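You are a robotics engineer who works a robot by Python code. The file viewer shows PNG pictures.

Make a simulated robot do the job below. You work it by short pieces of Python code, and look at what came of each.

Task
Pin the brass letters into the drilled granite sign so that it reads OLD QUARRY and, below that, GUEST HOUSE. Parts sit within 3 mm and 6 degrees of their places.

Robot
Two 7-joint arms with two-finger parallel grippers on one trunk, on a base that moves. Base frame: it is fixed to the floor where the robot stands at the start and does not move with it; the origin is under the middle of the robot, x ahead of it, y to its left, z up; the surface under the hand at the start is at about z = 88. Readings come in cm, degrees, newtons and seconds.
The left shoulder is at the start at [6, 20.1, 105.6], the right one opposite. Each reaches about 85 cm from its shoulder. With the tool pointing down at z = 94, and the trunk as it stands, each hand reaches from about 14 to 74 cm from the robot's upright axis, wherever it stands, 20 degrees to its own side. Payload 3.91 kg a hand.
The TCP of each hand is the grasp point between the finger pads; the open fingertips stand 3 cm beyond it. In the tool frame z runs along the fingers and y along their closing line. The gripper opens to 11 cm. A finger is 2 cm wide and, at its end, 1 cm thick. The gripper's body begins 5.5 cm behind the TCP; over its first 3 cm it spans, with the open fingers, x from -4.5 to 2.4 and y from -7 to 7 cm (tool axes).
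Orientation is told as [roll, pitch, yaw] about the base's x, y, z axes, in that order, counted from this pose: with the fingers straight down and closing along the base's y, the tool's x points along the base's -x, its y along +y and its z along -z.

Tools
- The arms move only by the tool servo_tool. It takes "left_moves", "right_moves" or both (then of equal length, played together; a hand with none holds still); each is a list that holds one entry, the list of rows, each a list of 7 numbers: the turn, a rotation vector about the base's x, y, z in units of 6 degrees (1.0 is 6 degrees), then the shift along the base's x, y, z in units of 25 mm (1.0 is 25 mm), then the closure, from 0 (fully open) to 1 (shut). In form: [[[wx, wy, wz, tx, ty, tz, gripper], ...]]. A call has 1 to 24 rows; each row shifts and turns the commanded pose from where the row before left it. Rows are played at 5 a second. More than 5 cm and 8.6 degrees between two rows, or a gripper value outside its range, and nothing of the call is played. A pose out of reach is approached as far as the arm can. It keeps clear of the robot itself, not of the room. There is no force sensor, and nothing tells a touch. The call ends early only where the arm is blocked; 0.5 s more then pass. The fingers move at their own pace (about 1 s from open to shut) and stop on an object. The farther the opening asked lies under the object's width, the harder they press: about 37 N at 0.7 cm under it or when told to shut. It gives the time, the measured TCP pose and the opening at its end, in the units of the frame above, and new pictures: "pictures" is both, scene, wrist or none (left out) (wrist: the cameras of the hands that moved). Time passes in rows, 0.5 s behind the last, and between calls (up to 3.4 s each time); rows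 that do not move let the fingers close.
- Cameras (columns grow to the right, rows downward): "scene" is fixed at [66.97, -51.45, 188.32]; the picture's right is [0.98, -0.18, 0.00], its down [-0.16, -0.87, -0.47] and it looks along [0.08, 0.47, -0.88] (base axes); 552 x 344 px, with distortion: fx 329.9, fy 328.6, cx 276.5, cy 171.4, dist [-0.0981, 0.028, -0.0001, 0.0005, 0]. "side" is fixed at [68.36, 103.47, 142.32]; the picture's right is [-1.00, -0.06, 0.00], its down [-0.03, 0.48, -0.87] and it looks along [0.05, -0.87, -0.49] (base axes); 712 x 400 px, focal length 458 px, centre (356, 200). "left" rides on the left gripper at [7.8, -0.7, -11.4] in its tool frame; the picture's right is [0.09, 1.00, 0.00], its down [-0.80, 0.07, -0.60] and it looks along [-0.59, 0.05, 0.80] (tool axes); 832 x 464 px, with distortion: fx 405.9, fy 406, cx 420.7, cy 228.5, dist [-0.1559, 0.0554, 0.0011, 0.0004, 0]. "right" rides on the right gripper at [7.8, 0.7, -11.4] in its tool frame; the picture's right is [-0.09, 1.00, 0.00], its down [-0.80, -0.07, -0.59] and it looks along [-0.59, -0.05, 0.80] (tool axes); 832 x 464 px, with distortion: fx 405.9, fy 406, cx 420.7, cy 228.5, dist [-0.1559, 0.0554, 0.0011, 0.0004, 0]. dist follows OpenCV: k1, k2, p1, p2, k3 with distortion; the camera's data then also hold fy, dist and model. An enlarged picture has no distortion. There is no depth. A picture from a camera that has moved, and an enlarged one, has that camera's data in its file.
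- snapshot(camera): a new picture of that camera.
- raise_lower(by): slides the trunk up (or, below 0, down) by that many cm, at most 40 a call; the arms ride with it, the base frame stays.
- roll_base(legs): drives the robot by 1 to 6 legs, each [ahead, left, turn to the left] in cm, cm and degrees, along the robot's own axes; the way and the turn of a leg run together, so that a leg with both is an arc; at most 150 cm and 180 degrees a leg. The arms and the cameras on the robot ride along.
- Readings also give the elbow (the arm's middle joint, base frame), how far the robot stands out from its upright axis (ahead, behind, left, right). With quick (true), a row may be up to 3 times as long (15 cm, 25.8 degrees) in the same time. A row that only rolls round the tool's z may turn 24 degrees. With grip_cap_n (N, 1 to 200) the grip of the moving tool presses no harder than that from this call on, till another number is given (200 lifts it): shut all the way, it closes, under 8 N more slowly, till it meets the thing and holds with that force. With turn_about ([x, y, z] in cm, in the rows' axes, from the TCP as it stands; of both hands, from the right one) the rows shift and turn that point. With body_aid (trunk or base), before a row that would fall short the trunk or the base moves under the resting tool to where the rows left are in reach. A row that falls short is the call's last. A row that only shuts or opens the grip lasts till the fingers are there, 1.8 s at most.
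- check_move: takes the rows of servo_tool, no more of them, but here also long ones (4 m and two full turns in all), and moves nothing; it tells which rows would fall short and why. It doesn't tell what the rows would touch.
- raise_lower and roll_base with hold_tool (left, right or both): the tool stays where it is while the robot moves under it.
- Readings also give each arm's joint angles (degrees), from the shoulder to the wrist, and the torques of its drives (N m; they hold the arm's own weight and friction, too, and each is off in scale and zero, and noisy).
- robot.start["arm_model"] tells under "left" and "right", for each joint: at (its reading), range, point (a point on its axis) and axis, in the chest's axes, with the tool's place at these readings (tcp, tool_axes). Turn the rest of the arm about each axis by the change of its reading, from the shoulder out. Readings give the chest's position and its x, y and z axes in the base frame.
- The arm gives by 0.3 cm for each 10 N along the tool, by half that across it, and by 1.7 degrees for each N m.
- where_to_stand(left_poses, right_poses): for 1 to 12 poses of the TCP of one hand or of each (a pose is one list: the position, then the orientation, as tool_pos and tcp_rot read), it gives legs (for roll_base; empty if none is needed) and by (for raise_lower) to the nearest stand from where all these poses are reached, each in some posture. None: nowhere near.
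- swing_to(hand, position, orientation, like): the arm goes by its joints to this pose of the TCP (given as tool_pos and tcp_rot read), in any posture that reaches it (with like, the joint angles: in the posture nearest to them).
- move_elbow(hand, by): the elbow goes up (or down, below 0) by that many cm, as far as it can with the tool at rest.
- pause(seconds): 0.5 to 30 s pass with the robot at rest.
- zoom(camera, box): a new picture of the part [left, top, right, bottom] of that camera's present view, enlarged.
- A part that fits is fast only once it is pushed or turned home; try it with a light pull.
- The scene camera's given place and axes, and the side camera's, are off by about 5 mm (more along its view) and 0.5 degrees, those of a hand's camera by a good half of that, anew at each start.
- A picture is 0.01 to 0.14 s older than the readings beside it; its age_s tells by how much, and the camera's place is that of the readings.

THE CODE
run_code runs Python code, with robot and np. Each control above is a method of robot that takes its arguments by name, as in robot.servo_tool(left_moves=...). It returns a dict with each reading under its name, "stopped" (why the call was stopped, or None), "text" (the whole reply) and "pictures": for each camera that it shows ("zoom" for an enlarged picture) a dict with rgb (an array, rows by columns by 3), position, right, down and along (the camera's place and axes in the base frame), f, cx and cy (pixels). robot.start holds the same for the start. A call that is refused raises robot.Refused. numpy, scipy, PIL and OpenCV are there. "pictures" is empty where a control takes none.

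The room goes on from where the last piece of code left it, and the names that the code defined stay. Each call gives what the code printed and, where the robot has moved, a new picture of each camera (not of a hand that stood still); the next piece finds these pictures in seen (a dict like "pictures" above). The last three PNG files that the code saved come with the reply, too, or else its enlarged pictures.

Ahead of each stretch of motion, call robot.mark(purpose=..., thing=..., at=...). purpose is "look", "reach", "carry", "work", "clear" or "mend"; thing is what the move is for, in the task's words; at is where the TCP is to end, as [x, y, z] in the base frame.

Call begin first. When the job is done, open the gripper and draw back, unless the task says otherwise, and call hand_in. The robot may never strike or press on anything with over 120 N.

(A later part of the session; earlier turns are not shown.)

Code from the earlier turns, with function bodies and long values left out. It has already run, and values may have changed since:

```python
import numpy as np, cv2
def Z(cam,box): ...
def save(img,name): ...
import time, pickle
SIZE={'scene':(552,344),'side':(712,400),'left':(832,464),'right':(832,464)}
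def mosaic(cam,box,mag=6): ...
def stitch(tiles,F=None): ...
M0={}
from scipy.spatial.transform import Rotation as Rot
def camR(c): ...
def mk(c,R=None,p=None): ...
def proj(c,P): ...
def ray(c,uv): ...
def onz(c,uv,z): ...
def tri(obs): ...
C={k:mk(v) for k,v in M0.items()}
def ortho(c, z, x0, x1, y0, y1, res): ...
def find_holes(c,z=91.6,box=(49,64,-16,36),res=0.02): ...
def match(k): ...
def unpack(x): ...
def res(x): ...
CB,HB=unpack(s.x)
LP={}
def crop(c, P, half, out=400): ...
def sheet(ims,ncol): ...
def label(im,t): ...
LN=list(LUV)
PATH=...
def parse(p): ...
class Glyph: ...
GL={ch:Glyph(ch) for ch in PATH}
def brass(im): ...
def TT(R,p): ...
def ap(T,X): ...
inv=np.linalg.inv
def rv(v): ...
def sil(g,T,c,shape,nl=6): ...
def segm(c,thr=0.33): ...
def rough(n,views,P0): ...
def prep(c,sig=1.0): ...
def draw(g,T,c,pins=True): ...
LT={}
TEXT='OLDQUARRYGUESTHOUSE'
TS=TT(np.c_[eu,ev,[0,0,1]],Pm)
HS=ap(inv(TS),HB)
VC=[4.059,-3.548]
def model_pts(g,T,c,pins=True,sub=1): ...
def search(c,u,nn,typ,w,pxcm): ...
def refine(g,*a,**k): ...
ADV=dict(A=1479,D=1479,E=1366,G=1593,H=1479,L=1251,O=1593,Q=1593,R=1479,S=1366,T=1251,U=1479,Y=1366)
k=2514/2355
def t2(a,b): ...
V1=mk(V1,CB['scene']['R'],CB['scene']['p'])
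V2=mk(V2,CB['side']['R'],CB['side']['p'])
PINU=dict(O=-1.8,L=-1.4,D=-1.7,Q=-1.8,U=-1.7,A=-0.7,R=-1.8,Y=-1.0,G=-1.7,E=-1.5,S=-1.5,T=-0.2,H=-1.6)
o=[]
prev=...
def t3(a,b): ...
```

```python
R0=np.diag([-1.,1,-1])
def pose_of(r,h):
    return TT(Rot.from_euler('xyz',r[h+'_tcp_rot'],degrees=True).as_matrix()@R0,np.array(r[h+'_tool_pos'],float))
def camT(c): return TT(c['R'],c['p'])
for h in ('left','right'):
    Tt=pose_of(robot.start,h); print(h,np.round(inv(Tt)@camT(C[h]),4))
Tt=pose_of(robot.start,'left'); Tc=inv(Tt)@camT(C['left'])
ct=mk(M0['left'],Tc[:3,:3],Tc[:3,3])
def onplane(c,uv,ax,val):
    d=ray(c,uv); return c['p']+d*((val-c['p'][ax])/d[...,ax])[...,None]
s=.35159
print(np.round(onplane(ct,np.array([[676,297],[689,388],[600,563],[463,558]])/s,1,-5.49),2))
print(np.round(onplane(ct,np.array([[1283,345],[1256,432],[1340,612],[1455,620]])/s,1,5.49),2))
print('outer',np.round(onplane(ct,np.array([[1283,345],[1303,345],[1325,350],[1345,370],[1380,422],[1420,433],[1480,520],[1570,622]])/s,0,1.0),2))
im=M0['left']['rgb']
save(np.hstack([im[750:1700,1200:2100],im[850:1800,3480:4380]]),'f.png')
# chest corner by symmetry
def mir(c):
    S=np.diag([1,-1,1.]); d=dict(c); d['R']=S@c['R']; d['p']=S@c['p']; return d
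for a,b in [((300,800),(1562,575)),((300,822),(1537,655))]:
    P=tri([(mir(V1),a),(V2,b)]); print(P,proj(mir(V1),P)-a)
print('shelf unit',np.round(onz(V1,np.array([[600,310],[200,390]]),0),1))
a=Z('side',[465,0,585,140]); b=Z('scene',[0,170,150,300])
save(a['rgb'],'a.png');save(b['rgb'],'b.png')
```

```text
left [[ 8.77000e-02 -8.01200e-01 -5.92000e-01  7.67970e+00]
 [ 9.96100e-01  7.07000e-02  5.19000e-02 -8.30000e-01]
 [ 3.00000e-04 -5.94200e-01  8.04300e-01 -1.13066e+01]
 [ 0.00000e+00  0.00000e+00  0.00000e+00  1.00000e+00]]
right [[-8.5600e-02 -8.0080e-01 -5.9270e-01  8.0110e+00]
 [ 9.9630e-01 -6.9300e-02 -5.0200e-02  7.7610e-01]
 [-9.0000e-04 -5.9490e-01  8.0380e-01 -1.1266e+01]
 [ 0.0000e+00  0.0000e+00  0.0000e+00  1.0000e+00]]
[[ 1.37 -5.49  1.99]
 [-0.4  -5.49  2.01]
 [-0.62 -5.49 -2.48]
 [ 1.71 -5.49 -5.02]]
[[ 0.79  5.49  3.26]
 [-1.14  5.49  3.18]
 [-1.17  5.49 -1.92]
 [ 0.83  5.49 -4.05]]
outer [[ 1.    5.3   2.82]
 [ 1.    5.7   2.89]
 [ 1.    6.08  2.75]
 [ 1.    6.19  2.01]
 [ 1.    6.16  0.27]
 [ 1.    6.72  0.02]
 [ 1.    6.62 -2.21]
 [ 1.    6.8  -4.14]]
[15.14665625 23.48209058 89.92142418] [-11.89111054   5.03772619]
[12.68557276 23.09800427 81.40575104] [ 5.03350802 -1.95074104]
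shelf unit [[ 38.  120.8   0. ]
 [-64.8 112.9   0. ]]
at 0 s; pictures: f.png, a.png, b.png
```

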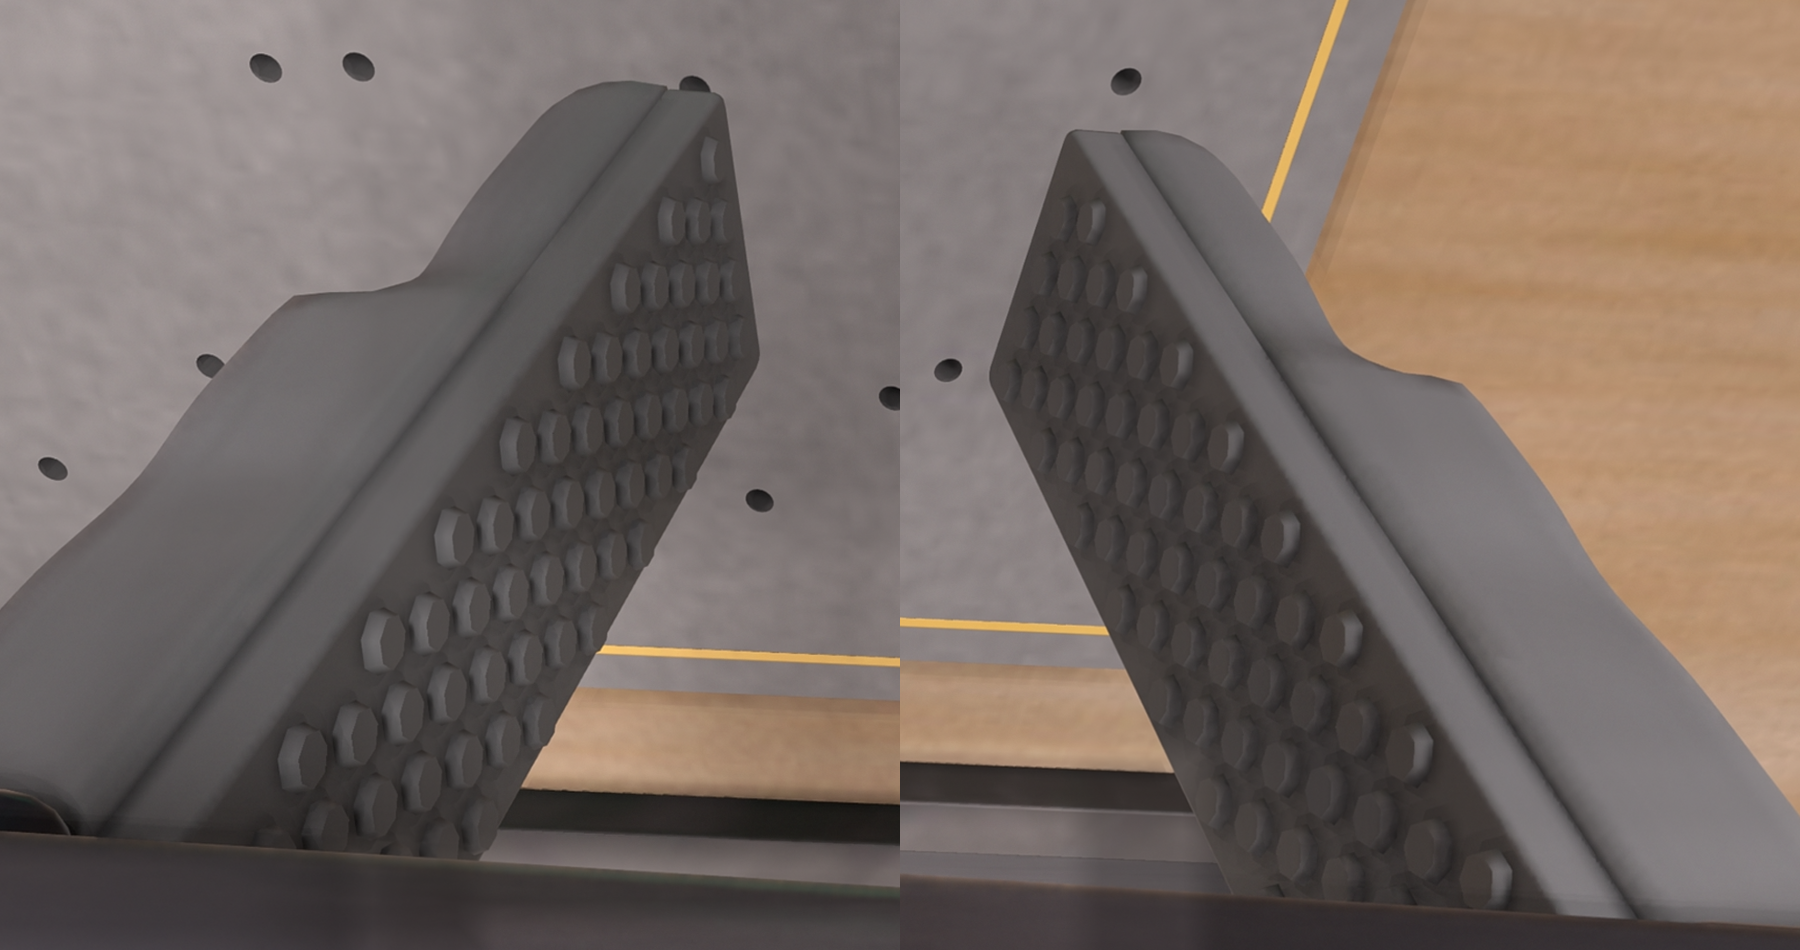

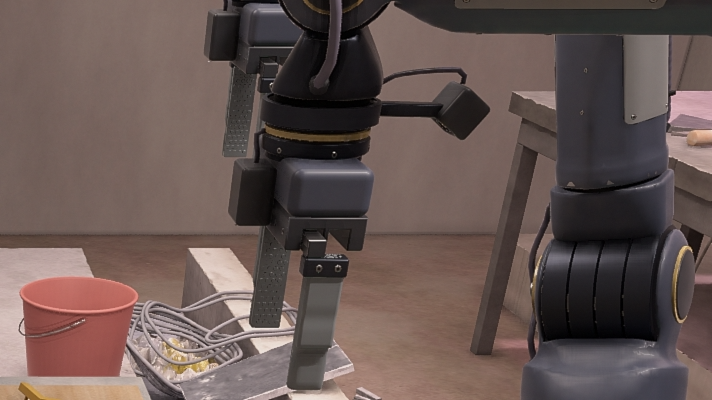

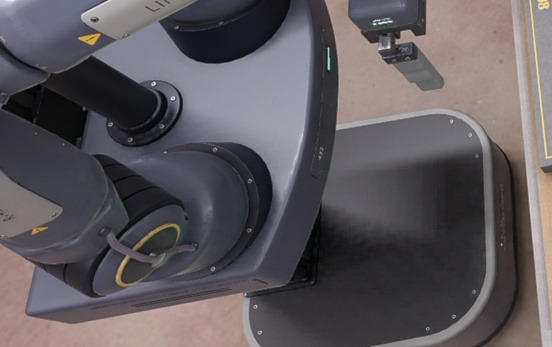

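```python
AM=robot.start['arm_model']
class Arm:
    def __init__(s,h):
        m=AM[h]; s.at=np.array(m['at']); s.rng=np.array(m['range']); s.pt=np.array(m['point']); s.ax=np.array(m['axis']); s.ax/=np.linalg.norm(s.ax,axis=1)[:,None]
        R=np.array(m['tool_axes']).T; u,_,vt=np.linalg.svd(R); s.T0=TT(u@vt,m['tcp'])
        s.K=[np.array([[0,-a[2],a[1]],[a[2],0,-a[0]],[-a[1],a[0],0]]) for a in s.ax]; s.K2=[k@k for k in s.K]
    def fk(s,q,full=False):
        R=np.eye(3);p=np.zeros(3);P=[];A=[]
        for i in range(7):
            P.append(R@s.pt[i]+p);A.append(R@s.ax[i])
            t=np.radians(q[i]-s.at[i]);Ri=np.eye(3)+np.sin(t)*s.K[i]+(1-np.cos(t))*s.K2[i]
            p=p+R@(s.pt[i]-Ri@s.pt[i]);R=R@Ri
        T=TT(R,p)@s.T0
        return (T,np.array(P),np.array(A)) if full else T
    def ik(s,T,q0,it=60,marg=3,pull=0.3):
        q=np.array(q0,float); lo=s.rng[:,0]+marg;hi=s.rng[:,1]-marg; mid=s.rng.mean(1);half=(hi-lo)/2
        for k in range(it):
            Tq,P,A=s.fk(q,True)
            e=np.r_[T[:3,3]-Tq[:3,3],Rot.from_matrix(T[:3,:3]@Tq[:3,:3].T).as_rotvec()*20]
            if np.linalg.norm(e)<0.02 and k>8: break
            J=np.vstack([np.cross(A,Tq[:3,3]-P).T,A.T*20])
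            Ji=J.T@inv(J@J.T+1.0*np.eye(6)); dq=np.degrees(Ji@e)
            z=-((q-mid)/half)**5*pull*20*(k<it-15); dq+=(np.eye(7)-Ji@J)@z
            dq*=min(1,20/np.abs(dq).max()); q=np.clip(q+dq,lo,hi)
        return q,float(np.linalg.norm(e))
ARM={h:Arm(h) for h in ('left','right')}
ZB,ZW,ZR,ZS=87.87,89.07,90.32,HB[0,2]
print('bench',np.round(ap(inv(TS),onz(CB['scene'],np.array([[101,204],[238,1740],[1040,60],[1465,1070.]]),ZB)),2))
print('wall',np.round(ap(inv(TS),onz(CB['scene'],np.array([[1048,62],[1465,1055.]]),ZB)),2))
k=2514/2355
print('wall side',np.round(ap(inv(TS),onz(CB['side'],np.array([[2,1025],[580,132.]])*k,ZB)),2))
print('board',np.round(ap(inv(TS),onz(CB['scene'],np.array([[124,249],[262,1668],[1169,1461.]]),ZW)),2))
print('rails',np.round(ap(inv(TS),onz(CB['scene'],np.array([[769,1396],[796,1390],[855,1376],[882,1370],[986,1346],[1043,1334],[1069,1329],[512,247],[734,211.]]),ZR)),2))
print('sign',np.round(ap(inv(TS),onz(CB['scene'],np.array([[148,426],[465,375],[631,1184],[232,1266.]]),ZS)),2))
print('tray',np.round(ap(inv(TS),onz(CB['scene'],np.array([[1150,1101],[1420,1050],[1262,1490.]]),91.9)),2))
print('leg',np.round(ap(inv(TS),onz(V1,np.array([[712,963.],[705,963.]]),0)),1)); print(TS)
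```

```text
bench [[-51.77 -12.87  -3.67]
 [ 48.56 -13.01  -3.67]
 [-51.72  54.87  -3.67]
 [ 29.43  54.65  -3.67]]
wall [[-51.39  55.38  -3.67]
 [ 28.61  54.98  -3.67]]
wall side [[-29.25  55.12  -3.67]
 [ 51.42  55.75  -3.67]]
board [[-45.8  -11.38  -2.47]
 [ 45.9  -11.39  -2.47]
 [ 45.9   32.35  -2.47]]
rails [[ 39.02  14.1   -1.22]
 [ 39.02  15.44  -1.22]
 [ 38.97  18.4   -1.22]
 [ 38.97  19.75  -1.22]
 [ 38.92  25.02  -1.22]
 [ 38.94  27.91  -1.22]
 [ 38.98  29.23  -1.22]
 [-39.03  14.18  -1.22]
 [-39.08  29.34  -1.22]]
sign [[-27.56 -10.49   0.  ]
 [-27.44   9.42   0.  ]
 [ 27.47   9.58   0.  ]
 [ 27.42 -10.47   0.  ]]
tray [[28.91 36.36  0.36]
 [29.2  50.91  0.36]
 [48.55 35.45  0.36]]
leg [[ 51.6 -10.7 -91.5]
 [ 51.3 -12.  -91.5]]
[[ 3.32323112e-02  9.99447654e-01  0.00000000e+00  5.70663233e+01]
 [-9.99447654e-01  3.32323112e-02  0.00000000e+00  1.03570878e+01]
 [ 0.00000000e+00 -0.00000000e+00  1.00000000e+00  9.15354242e+01]
 [ 0.00000000e+00  0.00000000e+00  0.00000000e+00  1.00000000e+00]]
at 0 s; pictures: none, as the robot has not moved
```

```python
iTS=inv(TS)
LS={n:iTS@LT[n] for n in LN}   # letter poses in the sign frame
def slot(i):
    g=GL[TEXT[i]]; h=HS[2*i:2*i+2,:2]
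    return TT(np.eye(3),[(h[:,0]-g.pins[:,0]).mean(),VC[i>=9],0.9])
SLOT=[slot(i) for i in range(19)]
def hgt(X):
    u,v=X[...,0],X[...,1]
    def box(u0,u1,v0,v1): return np.hypot(np.maximum(np.maximum(u0-u,u-u1),0),np.maximum(np.maximum(v0-v,v-v1),0))
    z=X[...,2]; d=z+3.665
    for b,t in [((-45.85,45.9,-11.4,32.35),-2.465),((-39,39,14.1,19.75),-2.2),((-39,39,23.7,29.3),-2.2),((-39,39,14.1,15.45),-1.2),((-39,39,18.4,19.75),-1.2),((-39,39,23.7,25.05),-1.2),((-39,39,27.9,29.3),-1.2),((-27.5,27.5,-10.5,9.55),0),((28.9,49,35.4,51),0.4)]:
        h=box(*b); d=np.minimum(d,np.where(h>0,np.hypot(h,np.maximum(z-t,0)),z-t))
    return d
def dletter(ch,T,X):
    g=GL[ch]; Y=ap(inv(T),X); s=g.sd(Y[...,:2])+np.maximum(np.abs(Y[...,:2]).max(-1)-3.9,0); dz=np.maximum(Y[...,2],-0.9-Y[...,2])
    return np.where((s>0)|(dz>0),np.hypot(np.maximum(s,0),np.maximum(dz,0)),np.maximum(s,dz))
def fingerpts(w0,w1):
    P=[]
    for sg in (-1,1):
        for z,t in [(3,.95),(2.5,1.0),(2,1.0),(1.3,1.0),(0.6,1.3),(0,1.6),(-1.5,1.7)]:
            for x in np.linspace(-1,1,7):
                for y in np.linspace(w0/2,w1/2+t,4): P.append([x,sg*y,z])
    return np.array(P)
BODY=np.array([[x,y,z] for x in (-2.4,2.4) for y in (-6.2,6.2) for z in (-5.5,-8.5,-11)]+[[-4.6,y,z] for y in(-3.5,3.5) for z in (-6.5,-11)]+[[4.5*np.cos(a),4.5*np.sin(a),z] for a in np.arange(12)*np.pi/6 for z in (-13,-17)]+[[6.5*np.cos(a),6.5*np.sin(a),z] for a in np.arange(12)*np.pi/6 for z in (-20,-25)]+[[x,y,z] for x in (7,11) for y in (-3,2) for z in (-11,-15)])
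def gframe(phi,s,psi,d,c=0):
    y=np.array([np.cos(np.radians(phi)),np.sin(np.radians(phi)),0]); z=rv(y*psi)@np.array([0,0,-1.]); x=np.cross(y,z)
    lat=np.array([y[1],-y[0],0])      # +u for phi=90
    tip=lat*s+y*c+np.array([0,0,d+abs(np.sin(np.radians(psi)))])
    return TT(np.c_[x,y,z],tip-3*z)
ZL=np.arange(-0.05,-0.9,-0.1)
def contact(ch,phi,s,psi,d):
    g=GL[ch]; G=gframe(phi,s,psi,d)
    X=np.concatenate([np.c_[g.P,np.full(len(g.P),z)] for z in ZL]); Nn=np.tile(g.N,(len(ZL),1))
    Y=ap(inv(G),X); k=(np.abs(Y[:,0])<=0.97)&(Y[:,2]<=3)
    if k.sum()<5: return None
    y=G[:2,1]; lat=np.array([y[1],-y[0]]); o={}; y0,y1=Y[k,1].min(),Y[k,1].max(); pa=[]
    for sg,ye in((1,y1),(-1,y0)):
        m=k&(np.abs(Y[:,1]-ye)<0.02); l=X[m,:2]@lat
        pa.append((l.min(),l.max(),np.ptp(X[m,2])+0.1,np.degrees(np.arccos(np.clip((Nn[m]@y*sg).max(),-1,1))),np.abs(Y[m,0]).min()))
    lo=max(pa[0][0],pa[1][0]);hi=min(pa[0][1],pa[1][1]); pc=g.pins.mean(0)@lat
    return dict(w=y1-y0,c=(y0+y1)/2,ov=hi-lo,h=min(pa[0][2],pa[1][2]),mis=max(pa[0][3],pa[1][3]),edge=max(pa[0][4],pa[1][4]),ecc=abs((lo+hi)/2-pc),pa=pa)
def pickclear(n,G,w,m=0.35,gone=()):
    X=ap(LS[n]@G,fingerpts(w,w+2*m)); a=hgt(X).min(); b=9
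    for o in LN:
        if o!=n and o not in gone and np.linalg.norm(LS[o][:3,3]-LS[n][:3,3])<10: b=min(b,dletter(o[0],LS[o],X).min())
    wl=55.1-max(X[:,1].max(),ap(LS[n]@G,BODY)[:,1].max())
    return a,b,wl
def placeclear(i,G,w,m=0.25):
    X=ap(SLOT[i]@G,fingerpts(w,w+2*m)); o={}
    for j in range(19):
        if j!=i and np.linalg.norm(SLOT[j][:3,3]-SLOT[i][:3,3])<10:
            dd=dletter(TEXT[j],SLOT[j],X).min()
            if dd<0.3: o[j]=round(float(dd),2)
    return o
def flipG(G): return G@TT(rv([0,0,180]),[0,0,0])
BASE2D={}
t0=time.time()
for ch in PATH:
    L=[]
    for phi in range(0,180,5):
        for s in np.arange(-2.2,2.21,0.2):
            c=contact(ch,phi,s,0,-0.8)
            if c and c['mis']<5 and c['ov']>-0.05 and c['edge']<0.75 and c['w']<6.3 and c['ecc']<1.7: L.append((phi,round(float(s),1)))
    BASE2D[ch]=L
    d={}
    for p,s in L: d.setdefault(p,[]).append(s)
    print(ch,{p:(min(v),max(v)) for p,v in d.items()})
print(time.time()-t0)
```

```text
A {}
D {0: (-1.0, 1.0), 5: (-1.2, -0.6), 85: (0.2, 0.8), 90: (-2.2, 0.6), 95: (0.2, 0.4), 175: (-1.0, -0.6)}
E {0: (-0.4, 2.2), 5: (1.0, 2.2), 85: (-2.2, 2.2), 90: (-2.2, 2.2), 95: (-2.2, -2.2)}
G {0: (-0.8, 1.0), 5: (-0.8, 1.2), 30: (-0.8, -0.8), 35: (-0.8, 0.6), 40: (-0.8, 0.8), 45: (-0.8, 0.8), 50: (-0.8, 0.8), 55: (-0.8, 0.8), 60: (-0.8, 0.8), 65: (-0.6, 0.8), 70: (-0.6, 0.8), 75: (-0.6, 0.8), 80: (-0.6, 1.0), 85: (-0.8, 1.0), 90: (-1.0, 1.2), 95: (-0.8, 1.0), 100: (-0.6, 1.0), 105: (-0.6, 0.8), 110: (-0.6, 0.8), 120: (-0.4, 0.8), 125: (1.0, 1.0), 130: (-0.4, 1.0), 135: (-0.4, 1.0), 175: (0.6, 1.0)}
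H {0: (-2.0, 2.0), 85: (-2.2, 2.2), 90: (-2.2, 2.2), 95: (-2.2, 2.2)}
L {0: (-2.0, 0.4), 85: (-2.2, -0.4), 90: (-2.2, 0.4), 95: (-2.2, -2.0)}
O {0: (-1.0, 1.0), 5: (-1.0, 1.0), 10: (-0.8, 0.8), 15: (-0.8, 0.8), 20: (-0.6, 0.8), 25: (-0.6, 0.8), 30: (-0.8, 0.8), 35: (-0.8, 0.8), 40: (-0.8, 0.8), 45: (-0.8, 0.8), 50: (-0.8, 1.0), 55: (-0.8, 0.8), 60: (-0.8, 0.8), 65: (-0.8, 0.8), 70: (-0.8, 0.8), 75: (-0.8, 0.8), 80: (-0.8, 0.8), 85: (-1.0, 1.0), 90: (-1.0, 1.0), 95: (-1.0, 0.8), 100: (-0.8, 0.8), 105: (-0.8, 0.8), 110: (-0.8, 0.8), 115: (-0.8, 0.8), 120: (-0.8, 0.8), 125: (-0.8, 0.8), 130: (-1.0, 0.8), 135: (-0.8, 0.8), 140: (-0.8, 0.8), 145: (-0.8, 0.8), 150: (-0.8, 0.8), 155: (-0.8, 0.8), 160: (-0.8, 0.8), 165: (-0.8, 0.8), 170: (-0.8, 1.0), 175: (-0.8, 1.0)}
Q {0: (-1.0, 1.0), 5: (-1.0, 1.0), 10: (-0.8, 0.8), 15: (-0.8, 0.8), 20: (-0.8, 0.8), 25: (-0.8, 0.8), 30: (-0.8, 0.8), 35: (-0.8, 0.8), 40: (-0.8, 0.8), 45: (-0.8, 0.8), 50: (-0.8, 0.8), 55: (-0.8, 0.4), 60: (-0.8, 0.0), 65: (-0.8, -0.2), 70: (-0.8, -0.6), 75: (-0.8, -0.8), 130: (0.6, 1.0), 135: (0.4, 0.8), 140: (0.2, 0.8), 145: (-0.2, 0.8), 150: (-0.4, 0.8), 155: (-0.6, 0.8), 160: (-0.8, 0.8), 165: (-0.8, 0.8), 170: (-0.8, 1.0), 175: (-1.0, 1.0)}
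R {0: (-1.8, 0.0), 5: (-1.8, -1.4), 90: (-2.2, -0.6), 95: (-0.8, -0.6), 175: (0.0, 0.0)}
S {10: (-1.6, -0.4), 15: (-1.6, 1.4), 20: (-1.6, -0.8), 50: (-0.8, 0.6), 55: (-0.8, 0.8), 60: (-0.8, 0.8), 65: (-0.8, 0.8), 70: (-0.6, 0.8), 75: (-0.6, 0.8), 80: (-0.8, 0.8), 85: (-0.8, 1.0), 90: (-1.0, 1.0), 95: (-1.0, 1.0), 100: (-0.8, 0.8), 105: (-0.6, 0.8), 110: (-0.6, 0.8), 115: (-0.6, 0.8), 120: (-0.6, 0.8), 125: (-0.8, 0.8), 130: (-0.6, 0.8)}
T {0: (-0.4, 2.0), 85: (-1.0, 2.2), 90: (-2.2, 2.2), 95: (-2.2, -2.2)}
U {0: (-2.0, 1.4), 5: (1.0, 1.4), 175: (-1.4, -1.0)}
Y {0: (1.4, 2.0)}
10.8781259059906
at 0 s; pictures: none, as the robot has not moved
```

```python
PH={'D':[90],'E':[90],'G':list(range(50,115,5)),'H':[0,90],'L':[90],'O':list(range(60,125,5)),'Q':list(range(40,75,5))+[130,135,140,145,150,160,170,0,10,20,30],'R':[0,90],'S':list(range(65,120,5)),'T':[90],'U':[0],'Y':[0]}
VSH=-18.4
def search_grasp(n,psis=range(-30,31,5),dmin=-0.78,top=4,reach=60,phis=None,gone=()):
    ch=n[0]; out=[]
    for phi,s in BASE2D[ch]:
        if phi not in (phis or PH[ch]): continue
        c0=contact(ch,phi,s,0,-0.8)
        for psi in psis:
            G=gframe(phi,s,psi,dmin,c0['c'])
            Wp=ap(LS[n]@G,[0,0,-20.5]); rr=Wp[1]-VSH
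            if rr>reach+3: continue
            d=dmin; X=fingerpts(c0['w'],c0['w']+0.7)[np.r_[0:28,196:224]]
            for it in range(3):
                a=hgt(ap(LS[n]@gframe(phi,s,psi,d,c0['c']),X)).min()
                if a<0.08: d+=(0.09-a)/LS[n][2,2]
            if d>-0.3: continue
            c=contact(ch,phi,s,psi,d)
            if not c or c['mis']>5 or c['ov']<-0.05 or abs(c['w']-c0['w'])>0.03: continue
            sc=c['h']-0.2*c['ecc']-0.006*abs(psi)-0.1*max(rr-reach,0)-0.8*max(c['edge']-0.45,0)+0.05*min(c['ov'],1.0)-0.001*min(abs(phi-90),phi)
            out.append((sc,phi,s,psi,d,c,rr))
    out.sort(key=lambda a:-a[0]); res=[]
    for sc,phi,s,psi,d,c,rr in out:
        G=gframe(phi,s,psi,d,c['c']); pc=max([pickclear(n,g,c['w'],gone=gone) for g in (G,flipG(G))],key=lambda a:a[2])
        if pc[1]<0.2 or pc[2]<0.8: continue
        res.append((phi,s,psi,round(d,2)))
        print(n,'phi',phi,'s',s,'psi',psi,'d %.2f h %.1f ov %.1f ecc %.1f edge %.1f w %.2f reach %.1f'%(d,c['h'],c['ov'],c['ecc'],c['edge'],c['w'],rr),'clr',np.round(pc,2),{i:placeclear(i,G,c['w']) for i in range(19) if TEXT[i]==ch})
        if len(res)>=top: break
    if not res: print(n,'none',len(out))
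    return res
t0=time.time()
for n in LN:
    if n!='A': search_grasp(n,top=3)
print(time.time()-t0)
```

```text
E1 phi 90 s 0.2 psi 10 d -0.78 h 0.8 ov 1.9 ecc 0.4 edge 0.0 w 4.50 reach 23.1 clr [ 0.09  9.   43.  ] {11: {}, 18: {}}
E1 phi 90 s -0.2 psi 10 d -0.73 h 0.7 ov 1.9 ecc 0.0 edge 0.0 w 4.50 reach 23.0 clr [ 0.09  9.   43.07] {11: {}, 18: {}}
E1 phi 90 s 0.0 psi 5 d -0.68 h 0.7 ov 1.9 ecc 0.2 edge 0.0 w 4.50 reach 22.7 clr [ 0.09  9.   43.45] {11: {}, 18: {}}
U1 phi 0 s 0.2 psi 0 d -0.78 h 0.8 ov 1.5 ecc 0.0 edge 0.0 w 3.93 reach 40.2 clr [ 0.94  9.   26.84] {4: {3: -0.28, 5: -0.16}, 10: {9: -0.28, 11: -0.28}, 16: {15: -0.28, 17: -0.28}}
U1 phi 0 s 0.0 psi 0 d -0.78 h 0.8 ov 1.7 ecc 0.1 edge 0.0 w 3.93 reach 40.4 clr [ 0.74  9.   26.64] {4: {3: -0.28, 5: -0.09}, 10: {9: -0.28, 11: -0.28}, 16: {15: -0.28, 17: -0.28}}
U1 phi 0 s 0.4 psi 0 d -0.78 h 0.8 ov 1.3 ecc 0.1 edge 0.0 w 3.93 reach 40.0 clr [ 0.83  9.   27.04] {4: {3: -0.28, 5: -0.22}, 10: {9: -0.28, 11: -0.28}, 16: {15: -0.28, 17: -0.28}}
O1 phi 90 s -0.6 psi 0 d -0.78 h 0.8 ov 0.6 ecc 0.0 edge 0.3 w 4.63 reach 59.8 clr [0.88 9.   6.28] {0: {}, 15: {}}
O1 phi 90 s -0.4 psi 0 d -0.78 h 0.8 ov 0.6 ecc 0.0 edge 0.1 w 4.63 reach 59.6 clr [0.94 9.   6.47] {0: {}, 15: {}}
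O1 phi 90 s -0.2 psi 0 d -0.78 h 0.8 ov 0.6 ecc 0.0 edge 0.0 w 4.63 reach 59.4 clr [0.95 9.   6.66] {0: {}, 15: {}}
T phi 90 s 0.0 psi 0 d -0.78 h 0.8 ov 0.9 ecc 0.0 edge 0.0 w 4.50 reach 44.9 clr [ 0.15  4.8  22.05] {13: {}}
T phi 90 s 0.2 psi 0 d -0.78 h 0.8 ov 0.9 ecc 0.0 edge 0.0 w 4.50 reach 45.1 clr [ 0.27  4.61 21.86] {13: {}}
T phi 90 s 0.4 psi 0 d -0.78 h 0.8 ov 0.9 ecc 0.0 edge 0.0 w 4.50 reach 45.3 clr [ 0.22  4.42 21.66] {13: {}}
Q phi 50 s 0.8 psi -25 d -0.78 h 0.8 ov 0.4 ecc 0.0 edge 0.4 w 4.78 reach 60.6 clr [0.75 9.   4.73] {3: {4: -0.18}}
Q phi 45 s 0.8 psi -25 d -0.78 h 0.8 ov 0.4 ecc 0.0 edge 0.4 w 4.77 reach 60.8 clr [0.83 9.   4.47] {3: {4: -0.22}}
Q phi 40 s 0.8 psi -25 d -0.78 h 0.8 ov 0.3 ecc 0.0 edge 0.5 w 4.76 reach 61.1 clr [0.91 9.   4.22] {3: {4: -0.29}}
R1 phi 0 s -0.4 psi 0 d -0.75 h 0.8 ov 0.5 ecc 0.9 edge 0.3 w 3.93 reach 59.8 clr [0.09 4.83 6.17] {6: {5: 0.05, 7: -0.25}, 7: {6: -0.25, 8: 0.16}}
R1 phi 0 s -0.2 psi 0 d -0.78 h 0.8 ov 0.5 ecc 0.9 edge 0.5 w 3.93 reach 59.8 clr [0.12 4.73 6.26] {6: {5: -0.02, 7: -0.28}, 7: {6: -0.28, 8: 0.27}}
R1 phi 0 s -0.2 psi -5 d -0.78 h 0.8 ov 0.5 ecc 0.9 edge 0.4 w 3.93 reach 60.6 clr [0.12 4.78 5.38] {6: {5: -0.01, 7: -0.28}, 7: {6: -0.28, 8: 0.25}}
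U2 phi 0 s -0.4 psi 25 d -0.78 h 0.8 ov 1.8 ecc 0.1 edge 0.0 w 3.93 reach 59.3 clr [0.12 9.   0.83] {4: {3: -0.4, 5: 0.01}, 10: {9: -0.33, 11: -0.4}, 16: {15: -0.4, 17: -0.22}}
U2 phi 0 s -0.4 psi 30 d -0.78 h 0.8 ov 1.5 ecc 0.0 edge 0.0 w 3.93 reach 58.0 clr [0.14 9.   0.88] {4: {3: -0.45, 5: 0.01}, 10: {9: -0.33, 11: -0.45}, 16: {15: -0.45, 17: -0.11}}
U2 phi 0 s -0.2 psi 25 d -0.74 h 0.7 ov 1.5 ecc 0.0 edge 0.0 w 3.93 reach 59.1 clr [0.09 9.   0.99] {4: {3: -0.44, 5: -0.06}, 10: {9: -0.3, 11: -0.44}, 16: {15: -0.44, 17: -0.15}}
U3 phi 0 s 0.4 psi -20 d -0.78 h 0.8 ov 1.5 ecc 0.0 edge 0.0 w 3.93 reach 59.4 clr [0.46 2.2  6.63] {4: {3: -0.44, 5: -0.1}, 10: {9: -0.42, 11: -0.44}, 16: {15: -0.44, 17: -0.29}}
U3 phi 0 s 0.2 psi -20 d -0.78 h 0.8 ov 1.7 ecc 0.1 edge 0.0 w 3.93 reach 59.3 clr [0.53 2.38 6.77] {4: {3: -0.44, 5: -0.09}, 10: {9: -0.33, 11: -0.44}, 16: {15: -0.44, 17: -0.31}}
U3 phi 0 s 0.0 psi -20 d -0.78 h 0.8 ov 1.9 ecc 0.2 edge 0.0 w 3.93 reach 59.1 clr [0.61 2.56 6.92] {4: {3: -0.44, 5: -0.02}, 10: {9: -0.32, 11: -0.44}, 16: {15: -0.44, 17: -0.31}}
Y phi 0 s 1.4 psi 0 d -0.78 h 0.8 ov 1.7 ecc 1.4 edge 0.0 w 0.94 reach 52.5 clr [ 0.53  2.76 10.21] {8: {}}
Y phi 0 s 1.6 psi 0 d -0.78 h 0.8 ov 1.5 ecc 1.4 edge 0.0 w 0.94 reach 52.5 clr [ 0.56  2.91 10.12] {8: {}}
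Y phi 0 s 1.4 psi -5 d -0.78 h 0.8 ov 1.8 ecc 1.3 edge 0.0 w 0.95 reach 51.5 clr [ 0.53  2.58 10.62] {8: {}}
G phi 110 s 0.6 psi -10 d -0.65 h 0.6 ov -0.0 ecc 0.1 edge 0.4 w 4.76 reach 58.6 clr [0.09 9.   1.2 ] {9: {}}
G phi 110 s 0.8 psi -10 d -0.72 h 0.7 ov -0.0 ecc 0.1 edge 0.6 w 4.76 reach 58.8 clr [0.09 9.   1.  ] {9: {}}
G phi 110 s 0.6 psi -5 d -0.65 h 0.6 ov -0.0 ecc 0.1 edge 0.4 w 4.76 reach 60.4 clr [0.09 9.   1.13] {9: {}}
E2 phi 90 s 0.4 psi -5 d -0.58 h 0.6 ov 1.9 ecc 0.5 edge 0.0 w 4.50 reach 59.9 clr [0.09 2.76 7.05] {11: {}, 18: {}}
E2 phi 90 s 1.8 psi -10 d -0.78 h 0.8 ov 0.9 ecc 1.4 edge 0.0 w 4.50 reach 59.4 clr [0.09 3.75 7.76] {11: {}, 18: {}}
E2 phi 90 s -0.2 psi -5 d -0.50 h 0.5 ov 1.9 ecc 0.1 edge 0.0 w 4.50 reach 59.5 clr [0.09 2.36 7.45] {11: {}, 18: {}}
H phi 90 s 0.8 psi 15 d -0.78 h 0.8 ov 0.9 ecc 1.5 edge 0.1 w 4.50 reach 57.4 clr [0.11 4.55 8.57] {14: {}}
H phi 90 s 1.0 psi 15 d -0.78 h 0.8 ov 0.9 ecc 1.5 edge 0.0 w 4.50 reach 57.2 clr [0.12 4.72 8.74] {14: {}}
H phi 90 s 0.8 psi 20 d -0.78 h 0.8 ov 0.9 ecc 1.5 edge 0.1 w 4.50 reach 55.4 clr [ 0.21  4.56 10.73] {14: {}}
O2 phi 90 s -0.6 psi 0 d -0.78 h 0.8 ov 0.6 ecc 0.0 edge 0.3 w 4.63 reach 58.1 clr [1.09 9.   8.91] {0: {}, 15: {}}
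O2 phi 90 s -0.4 psi 0 d -0.78 h 0.8 ov 0.6 ecc 0.0 edge 0.1 w 4.63 reach 58.1 clr [1.09 9.   8.89] {0: {}, 15: {}}
O2 phi 90 s -0.2 psi 0 d -0.78 h 0.8 ov 0.6 ecc 0.0 edge 0.0 w 4.63 reach 58.1 clr [1.09 9.   8.88] {0: {}, 15: {}}
S1 phi 90 s -0.6 psi 0 d -0.78 h 0.8 ov 0.6 ecc 0.0 edge 0.3 w 4.63 reach 42.4 clr [ 0.12  9.   24.75] {12: {}, 17: {}}
S1 phi 90 s -0.4 psi 0 d -0.78 h 0.8 ov 0.8 ecc 0.1 edge 0.1 w 4.63 reach 42.6 clr [ 0.12  9.   24.55] {12: {}, 17: {}}
S1 phi 90 s -0.2 psi 0 d -0.78 h 0.8 ov 0.8 ecc 0.1 edge 0.0 w 4.63 reach 42.8 clr [ 0.12  9.   24.36] {12: {}, 17: {}}
R2 phi 0 s -0.4 psi 0 d -0.77 h 0.8 ov 0.5 ecc 0.9 edge 0.3 w 3.93 reach 56.2 clr [ 0.09  9.   10.76] {6: {5: 0.05, 7: -0.27}, 7: {6: -0.27, 8: 0.16}}
R2 phi 0 s -0.2 psi 0 d -0.78 h 0.8 ov 0.5 ecc 0.9 edge 0.5 w 3.93 reach 56.0 clr [ 0.13  9.   10.9 ] {6: {5: -0.02, 7: -0.28}, 7: {6: -0.28, 8: 0.27}}
R2 phi 0 s -0.2 psi -5 d -0.78 h 0.8 ov 0.5 ecc 0.9 edge 0.4 w 3.93 reach 57.5 clr [0.13 9.   9.23] {6: {5: -0.01, 7: -0.28}, 7: {6: -0.28, 8: 0.25}}
L phi 90 s -1.6 psi 0 d -0.78 h 0.8 ov 0.9 ecc 0.0 edge 0.0 w 4.50 reach 13.0 clr [ 0.66  9.   51.16] {1: {}}
L phi 90 s -1.4 psi 0 d -0.78 h 0.8 ov 0.9 ecc 0.0 edge 0.0 w 4.50 reach 12.8 clr [ 0.61  9.   51.33] {1: {}}
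L phi 90 s -1.2 psi 0 d -0.78 h 0.8 ov 0.9 ecc 0.0 edge 0.0 w 4.50 reach 12.6 clr [ 0.55  9.   51.51] {1: {}}
S2 phi 65 s 0.6 psi 0 d -0.78 h 0.8 ov 0.1 ecc 0.0 edge 0.5 w 4.81 reach 42.3 clr [ 0.18  1.05 24.87] {12: {13: -0.02}, 17: {18: -0.02}}
S2 phi 65 s 0.6 psi -5 d -0.78 h 0.7 ov 0.1 ecc 0.0 edge 0.5 w 4.81 reach 40.9 clr [ 0.18  1.05 25.61] {12: {13: -0.02}, 17: {18: -0.02}}
S2 phi 65 s -0.4 psi 10 d -0.75 h 0.7 ov 0.1 ecc 0.0 edge 0.3 w 4.81 reach 44.5 clr [ 0.09  0.53 22.18] {12: {11: 0.08}, 17: {}}
D phi 90 s 0.4 psi 5 d -0.78 h 0.7 ov 0.5 ecc 0.2 edge 0.4 w 4.50 reach 51.8 clr [ 0.13  2.68 14.33] {2: {}}
D phi 90 s 0.2 psi 5 d -0.78 h 0.7 ov 0.7 ecc 0.3 edge 0.2 w 4.50 reach 52.0 clr [ 0.09  2.69 14.18] {2: {}}
D phi 90 s 0.0 psi 5 d -0.74 h 0.7 ov 0.9 ecc 0.4 edge 0.0 w 4.50 reach 52.1 clr [ 0.09  2.68 14.03] {2: {}}
35.86516284942627
at 0 s; pictures: none, as the robot has not moved
```

```python
for n,ph in [('R1',[90]),('R2',[90]),('G',[90,95,100,105]),('S2',[80,85,90,95]),('Q',[55,60])]:
    search_grasp(n,phis=ph,top=4,reach=61)
```

```text
R1 phi 90 s -0.8 psi 5 d -0.61 h 0.5 ov 0.5 ecc 1.3 edge 0.4 w 4.50 reach 58.5 clr [0.09 4.57 7.7 ] {6: {}, 7: {}}
R1 phi 90 s -1.0 psi 5 d -0.57 h 0.5 ov 0.7 ecc 1.4 edge 0.2 w 4.50 reach 58.7 clr [0.09 4.75 7.51] {6: {}, 7: {}}
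R1 phi 90 s -0.8 psi 10 d -0.78 h 0.5 ov 0.5 ecc 1.3 edge 0.4 w 4.50 reach 56.7 clr [0.09 4.54 9.84] {6: {}, 7: {}}
R1 phi 90 s -1.0 psi 10 d -0.74 h 0.5 ov 0.7 ecc 1.4 edge 0.2 w 4.50 reach 56.8 clr [0.09 4.72 9.66] {6: {}, 7: {}}
R2 phi 90 s -1.0 psi 10 d -0.76 h 0.6 ov 0.7 ecc 1.4 edge 0.2 w 4.50 reach 58.2 clr [0.09 9.   8.33] {6: {}, 7: {}}
R2 phi 90 s -2.0 psi 15 d -0.60 h 0.6 ov 0.9 ecc 1.5 edge 0.0 w 4.50 reach 58.9 clr [0.09 9.   7.42] {6: {5: -0.01}, 7: {6: -0.01}}
R2 phi 90 s -0.8 psi 5 d -0.62 h 0.5 ov 0.5 ecc 1.3 edge 0.4 w 4.50 reach 56.9 clr [0.09 9.   9.82] {6: {}, 7: {}}
R2 phi 90 s -1.0 psi 5 d -0.58 h 0.5 ov 0.7 ecc 1.4 edge 0.2 w 4.50 reach 56.7 clr [0.09 9.   9.96] {6: {}, 7: {}}
G phi 105 s 0.6 psi -5 d -0.56 h 0.5 ov 0.0 ecc 0.0 edge 0.4 w 4.71 reach 60.4 clr [0.09 9.   0.91] {9: {}}
G phi 105 s 0.6 psi 0 d -0.56 h 0.6 ov 0.0 ecc 0.0 edge 0.5 w 4.71 reach 62.3 clr [0.09 9.   0.85] {9: {}}
G phi 105 s 0.6 psi -10 d -0.56 h 0.5 ov 0.0 ecc 0.0 edge 0.4 w 4.71 reach 58.7 clr [0.09 9.   0.98] {9: {}}
G phi 105 s 0.8 psi -15 d -0.63 h 0.6 ov 0.0 ecc 0.0 edge 0.6 w 4.71 reach 57.2 clr [0.09 9.   0.86] {9: {}}
S2 phi 90 s -0.6 psi 0 d -0.52 h 0.5 ov 0.6 ecc 0.0 edge 0.3 w 4.63 reach 41.3 clr [ 0.09  1.38 25.75] {12: {}, 17: {}}
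S2 phi 90 s -0.4 psi 0 d -0.52 h 0.5 ov 0.8 ecc 0.1 edge 0.1 w 4.63 reach 41.5 clr [ 0.09  1.56 25.56] {12: {}, 17: {}}
S2 phi 90 s -0.2 psi 0 d -0.52 h 0.5 ov 0.8 ecc 0.1 edge 0.0 w 4.63 reach 41.7 clr [ 0.09  1.75 25.37] {12: {}, 17: {}}
S2 phi 90 s 0.0 psi 0 d -0.52 h 0.5 ov 0.8 ecc 0.1 edge 0.0 w 4.63 reach 41.9 clr [ 0.09  1.95 25.19] {12: {}, 17: {}}
Q phi 55 s 0.4 psi -20 d -0.78 h 0.7 ov 0.4 ecc 0.0 edge 0.0 w 4.77 reach 62.1 clr [0.77 9.   4.53] {3: {4: -0.09}}
Q phi 55 s 0.4 psi -25 d -0.78 h 0.6 ov 0.4 ecc 0.0 edge 0.0 w 4.77 reach 60.1 clr [0.77 9.   5.39] {3: {4: 0.07}}
Q phi 55 s 0.4 psi -30 d -0.78 h 0.6 ov 0.4 ecc 0.0 edge 0.1 w 4.77 reach 58.1 clr [0.76 9.   6.27] {3: {4: 0.18}}
Q phi 55 s 0.2 psi -20 d -0.78 h 0.6 ov 0.4 ecc 0.0 edge 0.0 w 4.77 reach 61.9 clr [0.82 9.   4.72] {3: {4: 0.03}}
at 0 s; pictures: none, as the robot has not moved
```

```python
GP={'E1':(90,0.1,10,-0.76),'U1':(0,-0.1,0,-0.78),'O1':(90,0,0,-0.78),'T':(90,0.0,0,-0.76),'Q':(58,0.2,-23,-0.78),'R1':(90,-0.9,8,-0.68),
'U2':(0,-0.4,25,-0.77),'U3':(0,0.1,-20,-0.78),'Y':(0,1.55,0,-0.78),'G':(110,0.55,-10,-0.65),'E2':(90,0.3,-8,-0.6),'H':(90,1.0,15,-0.78),
'O2':(90,0,0,-0.78),'S1':(90,0,0,-0.76),'R2':(90,-0.9,8,-0.69),'L':(90,-1.2,0,-0.78),'S2':(90,0,0,-0.53),'D':(90,0.1,5,-0.75),'A':(90,0,0,-0.75)}
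def grasp(n):
    phi,s,psi,d=GP[n]
    if n=='A': return gframe(phi,s,psi,d,0.365),3.77
    c=contact(n[0],phi,s,psi,d); return gframe(phi,s,psi,d,c['c']),c['w']
for n in LN:
    G,w=grasp(n); print(n,round(w,2),np.round(pickclear(n,G,w),2),np.round(pickclear(n,flipG(G),w)[2],2),'wrist',np.round(ap(LS[n]@G,[0,0,-20.5]),1))
VB=-38.5
def chestT(us,lift,vb=VB): return TT(np.eye(3),[us-5.82,vb,105.64-ZS+lift])  # sign frame: robot faces +u
HANDP=np.vstack([BODY[:12],[[x,y,z] for x in (7,11) for y in (-3,2) for z in (-11,-15)],[[0,-4,3],[0,4,3]]])
def segd(P,a,b):
    t=np.clip((P-a)@(b-a)/((b-a)@(b-a)),0,1); return np.linalg.norm(P-a-t[:,None]*(b-a),axis=1)
def selfclr(q):
    T,P,A=ARM['left'].fk(q,True); X=ap(T,HANDP)
    return min(segd(X,P[0],P[1]).min()-8,segd(X,P[1],P[3]).min()-6.5,segd(X,P[3],P[5]).min()-4.5)
def solve(Tsign,us,lift,seeds=None):
    T=inv(chestT(us,lift))@Tsign; a=ARM['left']
    Wp=ap(T,[0,0,-20.5])-a.pt[1]; D=np.linalg.norm(Wp)
    if D>63.8 or D<17: return None
    az=np.degrees(np.arctan2(Wp[1],Wp[0])); yaw=np.degrees(np.arctan2(-T[1,0],-T[0,0]))
    el=180-2*np.degrees(np.arcsin(D/65.1))
    q0=np.array([np.clip(az,-120,120),np.clip(85-el/2,-60,90),0,el,0,90,np.clip((yaw-az+180)%360-180,-165,165)])
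    q,e=a.ik(T,q0)
    if e>0.05: return None
    return q
def margin(q): r=ARM['left'].rng; return np.delete(np.minimum(q-r[:,0],r[:,1]-q),3).min()
USS=list(range(-50,46,5)); t0=time.time()
print('        '+' '.join('%3d'%u for u in USS))
FE={}
def row(T,lifts):
    o=[]
    for us in USS:
        b=None
        for lf in lifts:
            q=solve(T,us,lf)
            if q is not None and selfclr(q)>1.5: b=max(b or 0,margin(q))
        o.append(b)
    return o
for n in LN:
    G,w=grasp(n)
    for f,g in enumerate((G,flipG(G))):
        FE[n,f,'p']=row(LS[n]@g,[5]); print('%-2s%d pick'%(n,f),' '.join('  .' if b is None else '%3d'%b for b in FE[n,f,'p']))
        for i in range(19):
            if TEXT[i]==n[0]:
                FE[n,f,i]=row(SLOT[i]@g,[5]); print('     s%-2d'%i,' '.join('  .' if b is None else '%3d'%b for b in FE[n,f,i]))
print(time.time()-t0)
```

```text
20   .   .   .   .   .   .   .   .   .   .   .   .   .   .
     s0   73  77  80  75  64  52  42  33  25  18  11   .   .   .   .   .   .   .   .   .
     s15  43  52  59  65  70  74  77  80  83  79   .   .   .   .  16   .   .   .   .   .
O11 pick  31  31  31  28   .   .   .   .   .   .   .   .   .   .   .   .   .   .   .   .
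     s0   13  14  18  26  40  52  42  33  25  19  14  11   8   5   3   3   .   .   .   .
     s15   4   5   5   5   4   3   3   3   .   9   .   .   .   .  22  17  12   9   5   3
T 0 pick  53  57  61  61  54  48  41  34  28  22  17  11   7   3   3   .   .   .   .   .
     s13  61  66  71  75  78  81  84  74   .   .   .  27  15   .   .   .   .   .   .   .
T 1 pick  30  27  22  17  11   4   3   7  15  23  20  14   8   4   3   .   .   .   .   .
     s13   5   5   3   3   3   3   .  14   .   .   .  25  20  15  11   8   4   3   3   .
Q 0 pick  44  49  50  45  40  34  29  24   .   .   .   .   .   .   .   .   .   .   .   .
     s3   76  79  81  77  68  56  44  32  21  11   .   .   .   .   .   .   .   3   .   .
Q 1 pick   6   3   3   3   3   6  11  15   .   .   .   .   .   .   .   .   .   .   .   .
     s3   63  68  75  78  71  64  55  47  38  30  23  18  15  12   9   6   3   .   .   .
R10 pick   .  23  30  34  32  28  23  18  12   7   3   .   .   .   .   .   .   .   .   .
     s6    .  30  41  48  54  59  63  67  70  74  72  60  47  37  29  22  15   9   .   .
     s7    .   .  30  41  48  54  59  63  67  70  74  72  59  47  37  29  22  15   9   .
R11 pick   .  23  30  34  38  41  43  39  34  29  23  18   .   .   .   .   .   .   .   .
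     s6    .  11  11  11  11  11  10  10  12  16  23  36  47  36  29  22  17  12   9   6
     s7    .   .  11  11  11  11  11  10  10  12  16  24  36  46  36  29  22  17  12   9
U20 pick  29  37  38  32  27  22  18  15  12   .   .   .   .   .   .   .   .   .   .   .
     s4   60  66  69  72  74  75  76  75   .   .   .   .   .  22  12   8   5   4   3   .
     s10  69  70  70  70   .   .   .   .   .   .  12   5   4   3   .   .   .   .   .   .
     s16  37  49  56  61  65  68  69  70  70  70   .   .   .   .   .   .  12   5   4   3
U21 pick  50  43  37  31  26  21  18  14  12   .   .   .   .   .   .   .   .   .   .   .
     s4   61  66  64  58  51  45  41  39   .   .   .   .   .  22  12   8   5   4   3   .
     s10  43  35  29  24   .   .   .   .   .   .  11   6   4   3   .   .   .   .   .   .
     s16  37  49  56  61  57  50  43  36  29  24   .   .   .   .   .   .  12   7   4   3
U30 pick   .   .   .   .   .  25  29  31  32  33  32  27  22   .   .   .   .   .   .   .
     s4   37  44  49  45  41  36  30  23  14   4   .   3  13  23  21  16  12   8   5   3
     s10  51  47  41  34  24  13   .   .  11  24  20  16  12   8   5   3   3   .   .   .
     s16   .  31  42  49  55  55  51  47  41  34  25  13   .   .  11  24  20  16  12   8
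U31 pick   .   .   .   .   .   3   3   7  12  17  22  27  23   .   .   .   .   .   .   .
     s4   37  44  49  54  57  60  62  63  60  52  44  36  29  23  19  14  11   7   4   3
     s10  63  66  69  70  70  60   .   .  30  23  19  15  11   8   4   3   3   .   .   .
     s16   .  31  42  49  55  60  63  66  69  70  70  60   .   .  30  23  19  15  11   8
Y 0 pick  52  61  67  65  60  53  47  40  33  27  21  16  11   6   3   .   .   .   .   .
     s8    .   .   .  45  53  60  65  68  67  65  61  52  39  19   3  14  24  19  15  12
Y 1 pick  52  61  67  65  59  53  46  39  32  25  19  13   8   4   3   .   .   .   .   .
     s8    .   .   .  45  53  60  65  70  74  77  80  78  66  54  43  33  25  19  15  11
G 0 pick   .   .   .   .  57  62  58  53  47  40  34  28  22  17   .   .   .   .   .   .
     s9   89  90  83   .   .   .   .  26  12   3   .   .   .   .   .   .   .   .   .   .
G 1 pick   .   .   .   .   9   3   3   3   5  11  17  24  23  18   .   .   .   .   .   .
     s9    5   4   .   .   .   .   .  24  18  14  11   7   4   3   .   .   .   .   .   .
E20 pick   .   .   .  45  49  48  43  38  32  27  23  18  14   .   .   .   .   .   .   .
     s11  81  84  87  89  83  69   .   .   .  16   .   .   .   .   .   .   .   .   .   .
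     s18   .   .  48  58  65  71  76  81  84  87  89  82  68   .   .   .  15   .   .   .
E21 pick   .   .   .  21  26  32  38  39  33  28  23  19  14   .   .   .   .   .   .   .
     s11   4   3   3   5  10  34   .   .   .  23  18  14  11   7   4   3   .   .   .   .
     s18   .   .   5   5   6   6   5   4   3   3   6  11  36   .   .   .  23  18  14  11
H 0 pick   .   .   .   .   .   .  19  18  14  10   6   3   3   3   6  11  14   .   .   .
     s14   .  35  42  48  53  58  62  65  68  72  72   .   .   .  19  10   .   .   .   .
H 1 pick   .   .   .   .   .   .   .   .  28  31  33  35  35  32  26  21   .   .   .   .
     s14   4   5   5   4   3   3   3   3   3   .   8   .   .   .  18  17   9   6   5   4
O20 pick   .   .   .   .   .   .   .  38  43  47  49  44  39  33  28  23  18  13   .   .
     s0   73  77  80  75  64  52  42  33  25  18  11   .   .   .   .   .   .   .   .   .
     s15  43  52  59  65  70  74  77  80  83  79   .   .   .   .  16   .   .   .   .   .
O21 pick   .   .   .   .   .   .   .  38  43  47  49  44  38  33  27  22  17  12   .   .
     s0   13  14  18  26  40  52  42  33  25  19  14  11   8   5   3   3   .   .   .   .
     s15   4   5   5   5   4   3   3   3   .   9   .   .   .   .  22  17  12   9   5   3
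S10 pick   .   .   .  39  47  54  58  62  65  62  55  48  41  34  28  22  17  12   8   4
     s12  66  71  75  78  81  84  76   .   .   .   .  11   .   .   .   .   .   .   .   .
     s17   .   .  44  53  60  65  70  74  77  80  83  78   .   .   .   .  14   .   .   .
S11 pick   .   .   .  39  47  48  45  41  36  30  22  14   5   3   6  13  20  15  10   6
     s12   5   4   3   3   3   .  12   .   .   .   .  21  16  12   8   5   3   3   .   .
     s17   .   .   5   5   5   5   4   3   3   3   .  10   .   .   .   .  21  16  12   8
R20 pick   .   .   .   .   .   .   .   .  38  41  43  44  40  35  30  25  20  16  11   .
     s6    .  30  41  48  54  59  63  67  70  74  72  60  47  37  29  22  15   9   .   .
     s7    .   .  30  41  48  54  59  63  67  70  74  72  59  47  37  29  22  15   9   .
R21 pick   .   .   .   .   .   .   .   .  18  23  28  34  39  36  31  26  21  16  11   .
     s6    .  11  11  11  11  11  10  10  12  16  23  36  47  36  29  22  17  12   9   6
     s7    .   .  11  11  11  11  11  10  10  12  16  24  36  46  36  29  22  17  12   9
L 0 pick   .   .   .   .   .   .  41  51  58  64  69  73  76  78  80  82   .   .   .   .
     s1   71  74  78  81  72  60  49  39  30  22  16   8   .   .   .   .   .   .   .   .
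L 1 pick   .   .   .   .   .   .  41  51  56  52  48  43  37  32  27  24   .   .   .   .
     s1   12  13  15  20  30  46  48  39  30  22  17  13  10   7   4   3   3   .   .   .
A 0 pick   .   .   .   .   .   .   .   .   .   .  27  35  39  41  45  49  54  60  54  47
     s5   43  52  58  64  68  72  76  79  77  66  54  44  35  26  19  13   5   .   .   .
A 1 pick   .   .   .   .   .   .   .   .   .   .  27  35  41  46  50  54  57  60  53  46
     s5   12  12  13  13  13  13  14  18  25  38  54  43  34  26  19  15  12   9   6   4
S20 pick   .   .   .   .   .   .   .   .   .  38  47  53  58  62  66  64  58  50  43  36
     s12  66  70  74  77  80  83  76   .   .   .  27  12   .   .   .   .   .   .   .   .
     s17   .   .  44  53  59  65  70  74  77  80  83  78   .   .   .   .  15   .   .   .
S21 pick   .   .   .   .   .   .   .   .   .  23  22  21  18  15  11   5   3   5  13  23
     s12   5   3   3   3   3   .  13   .   .   .  25  21  16  12   8   5   3   3   .   .
     s17   .   .   5   5   5   5   4   3   3   3   .  11   .   .   .   .  21  17  12   9
D 0 pick   .   .   .   .   .   .   .   .   .   .   .   .   .   .  26  32  37  40  43  45
     s2   59  64  68  71  75  78  67  54  43  34  26  19  13   6   .   .   .   .   .   .
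D 1 pick   .   .   .   .   .   .   .   .   .   .   .   .   .   .  27  33  37  40  43  45
     s2   11  11  11  12  14  20  31  47  43  34  26  20  15  11   8   5   3   3   .   .
16.651550769805908
at 0 s; pictures: none, as the robot has not moved
```

```python
def fixed(cam,P,half=4.0,out=None):
    # fresh enlarged picture of a fixed camera round the world point P, with the adjusted pose
    c=CB[cam]; st=robot.start['pictures'][cam]; W,H=SIZE[cam]
    q=(np.asarray(P)-c['p'])@c['R']; x,y=q[0]/q[2],q[1]/q[2]
    if 'dist' in st:
        r2=x*x+y*y; kf=1+st['dist'][0]*r2+st['dist'][1]*r2*r2; x*=kf;y*=kf
    u,v=x*st['f']+st['cx'],y*st['f']+st['cy']; hh=max(half/q[2]*st['f'],H/12); hw=hh*W/H
    l=min(max(u-hw,0),W-2*hw);t=min(max(v-hh,0),H-2*hh)
    return mk(Z(cam,[float(l),float(t),float(l+2*hw),float(t+2*hh)]),c['R'],c['p'])
Tt=pose_of(robot.start,'left')
fs=fixed('side',ap(Tt,[0,0,1]),6); fc=fixed('scene',ap(Tt,[0,0,1]),6)
def padlines(w,hw=0.97,zt=3.0):
    return [np.array([[-hw,sg*w/2,-2],[-hw,sg*w/2,zt],[hw,sg*w/2,zt],[hw,sg*w/2,-2]]) for sg in(-1,1)]
def drawpads(c,Tt,w,hw=0.97,zt=3.0):
    im=c['rgb'].copy()
    for L in padlines(w,hw,zt): cv2.polylines(im,[np.round(proj(c,ap(Tt,L))*16).astype(np.int32)],False,(255,0,0),1,cv2.LINE_AA,4)
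    return im
FC=[crop(c,ap(Tt,[0,sg*5.49,2]),2.2,600) for c in (CB['left'],fs,fc) for sg in (-1,1)]
def gam(im): return (255*(im/255.)**0.6).astype(np.uint8)
save(sheet([gam(drawpads(c,Tt,10.98)) for c in FC],3),'f.png')
```

```text
at 0 s; pictures: f.png
```

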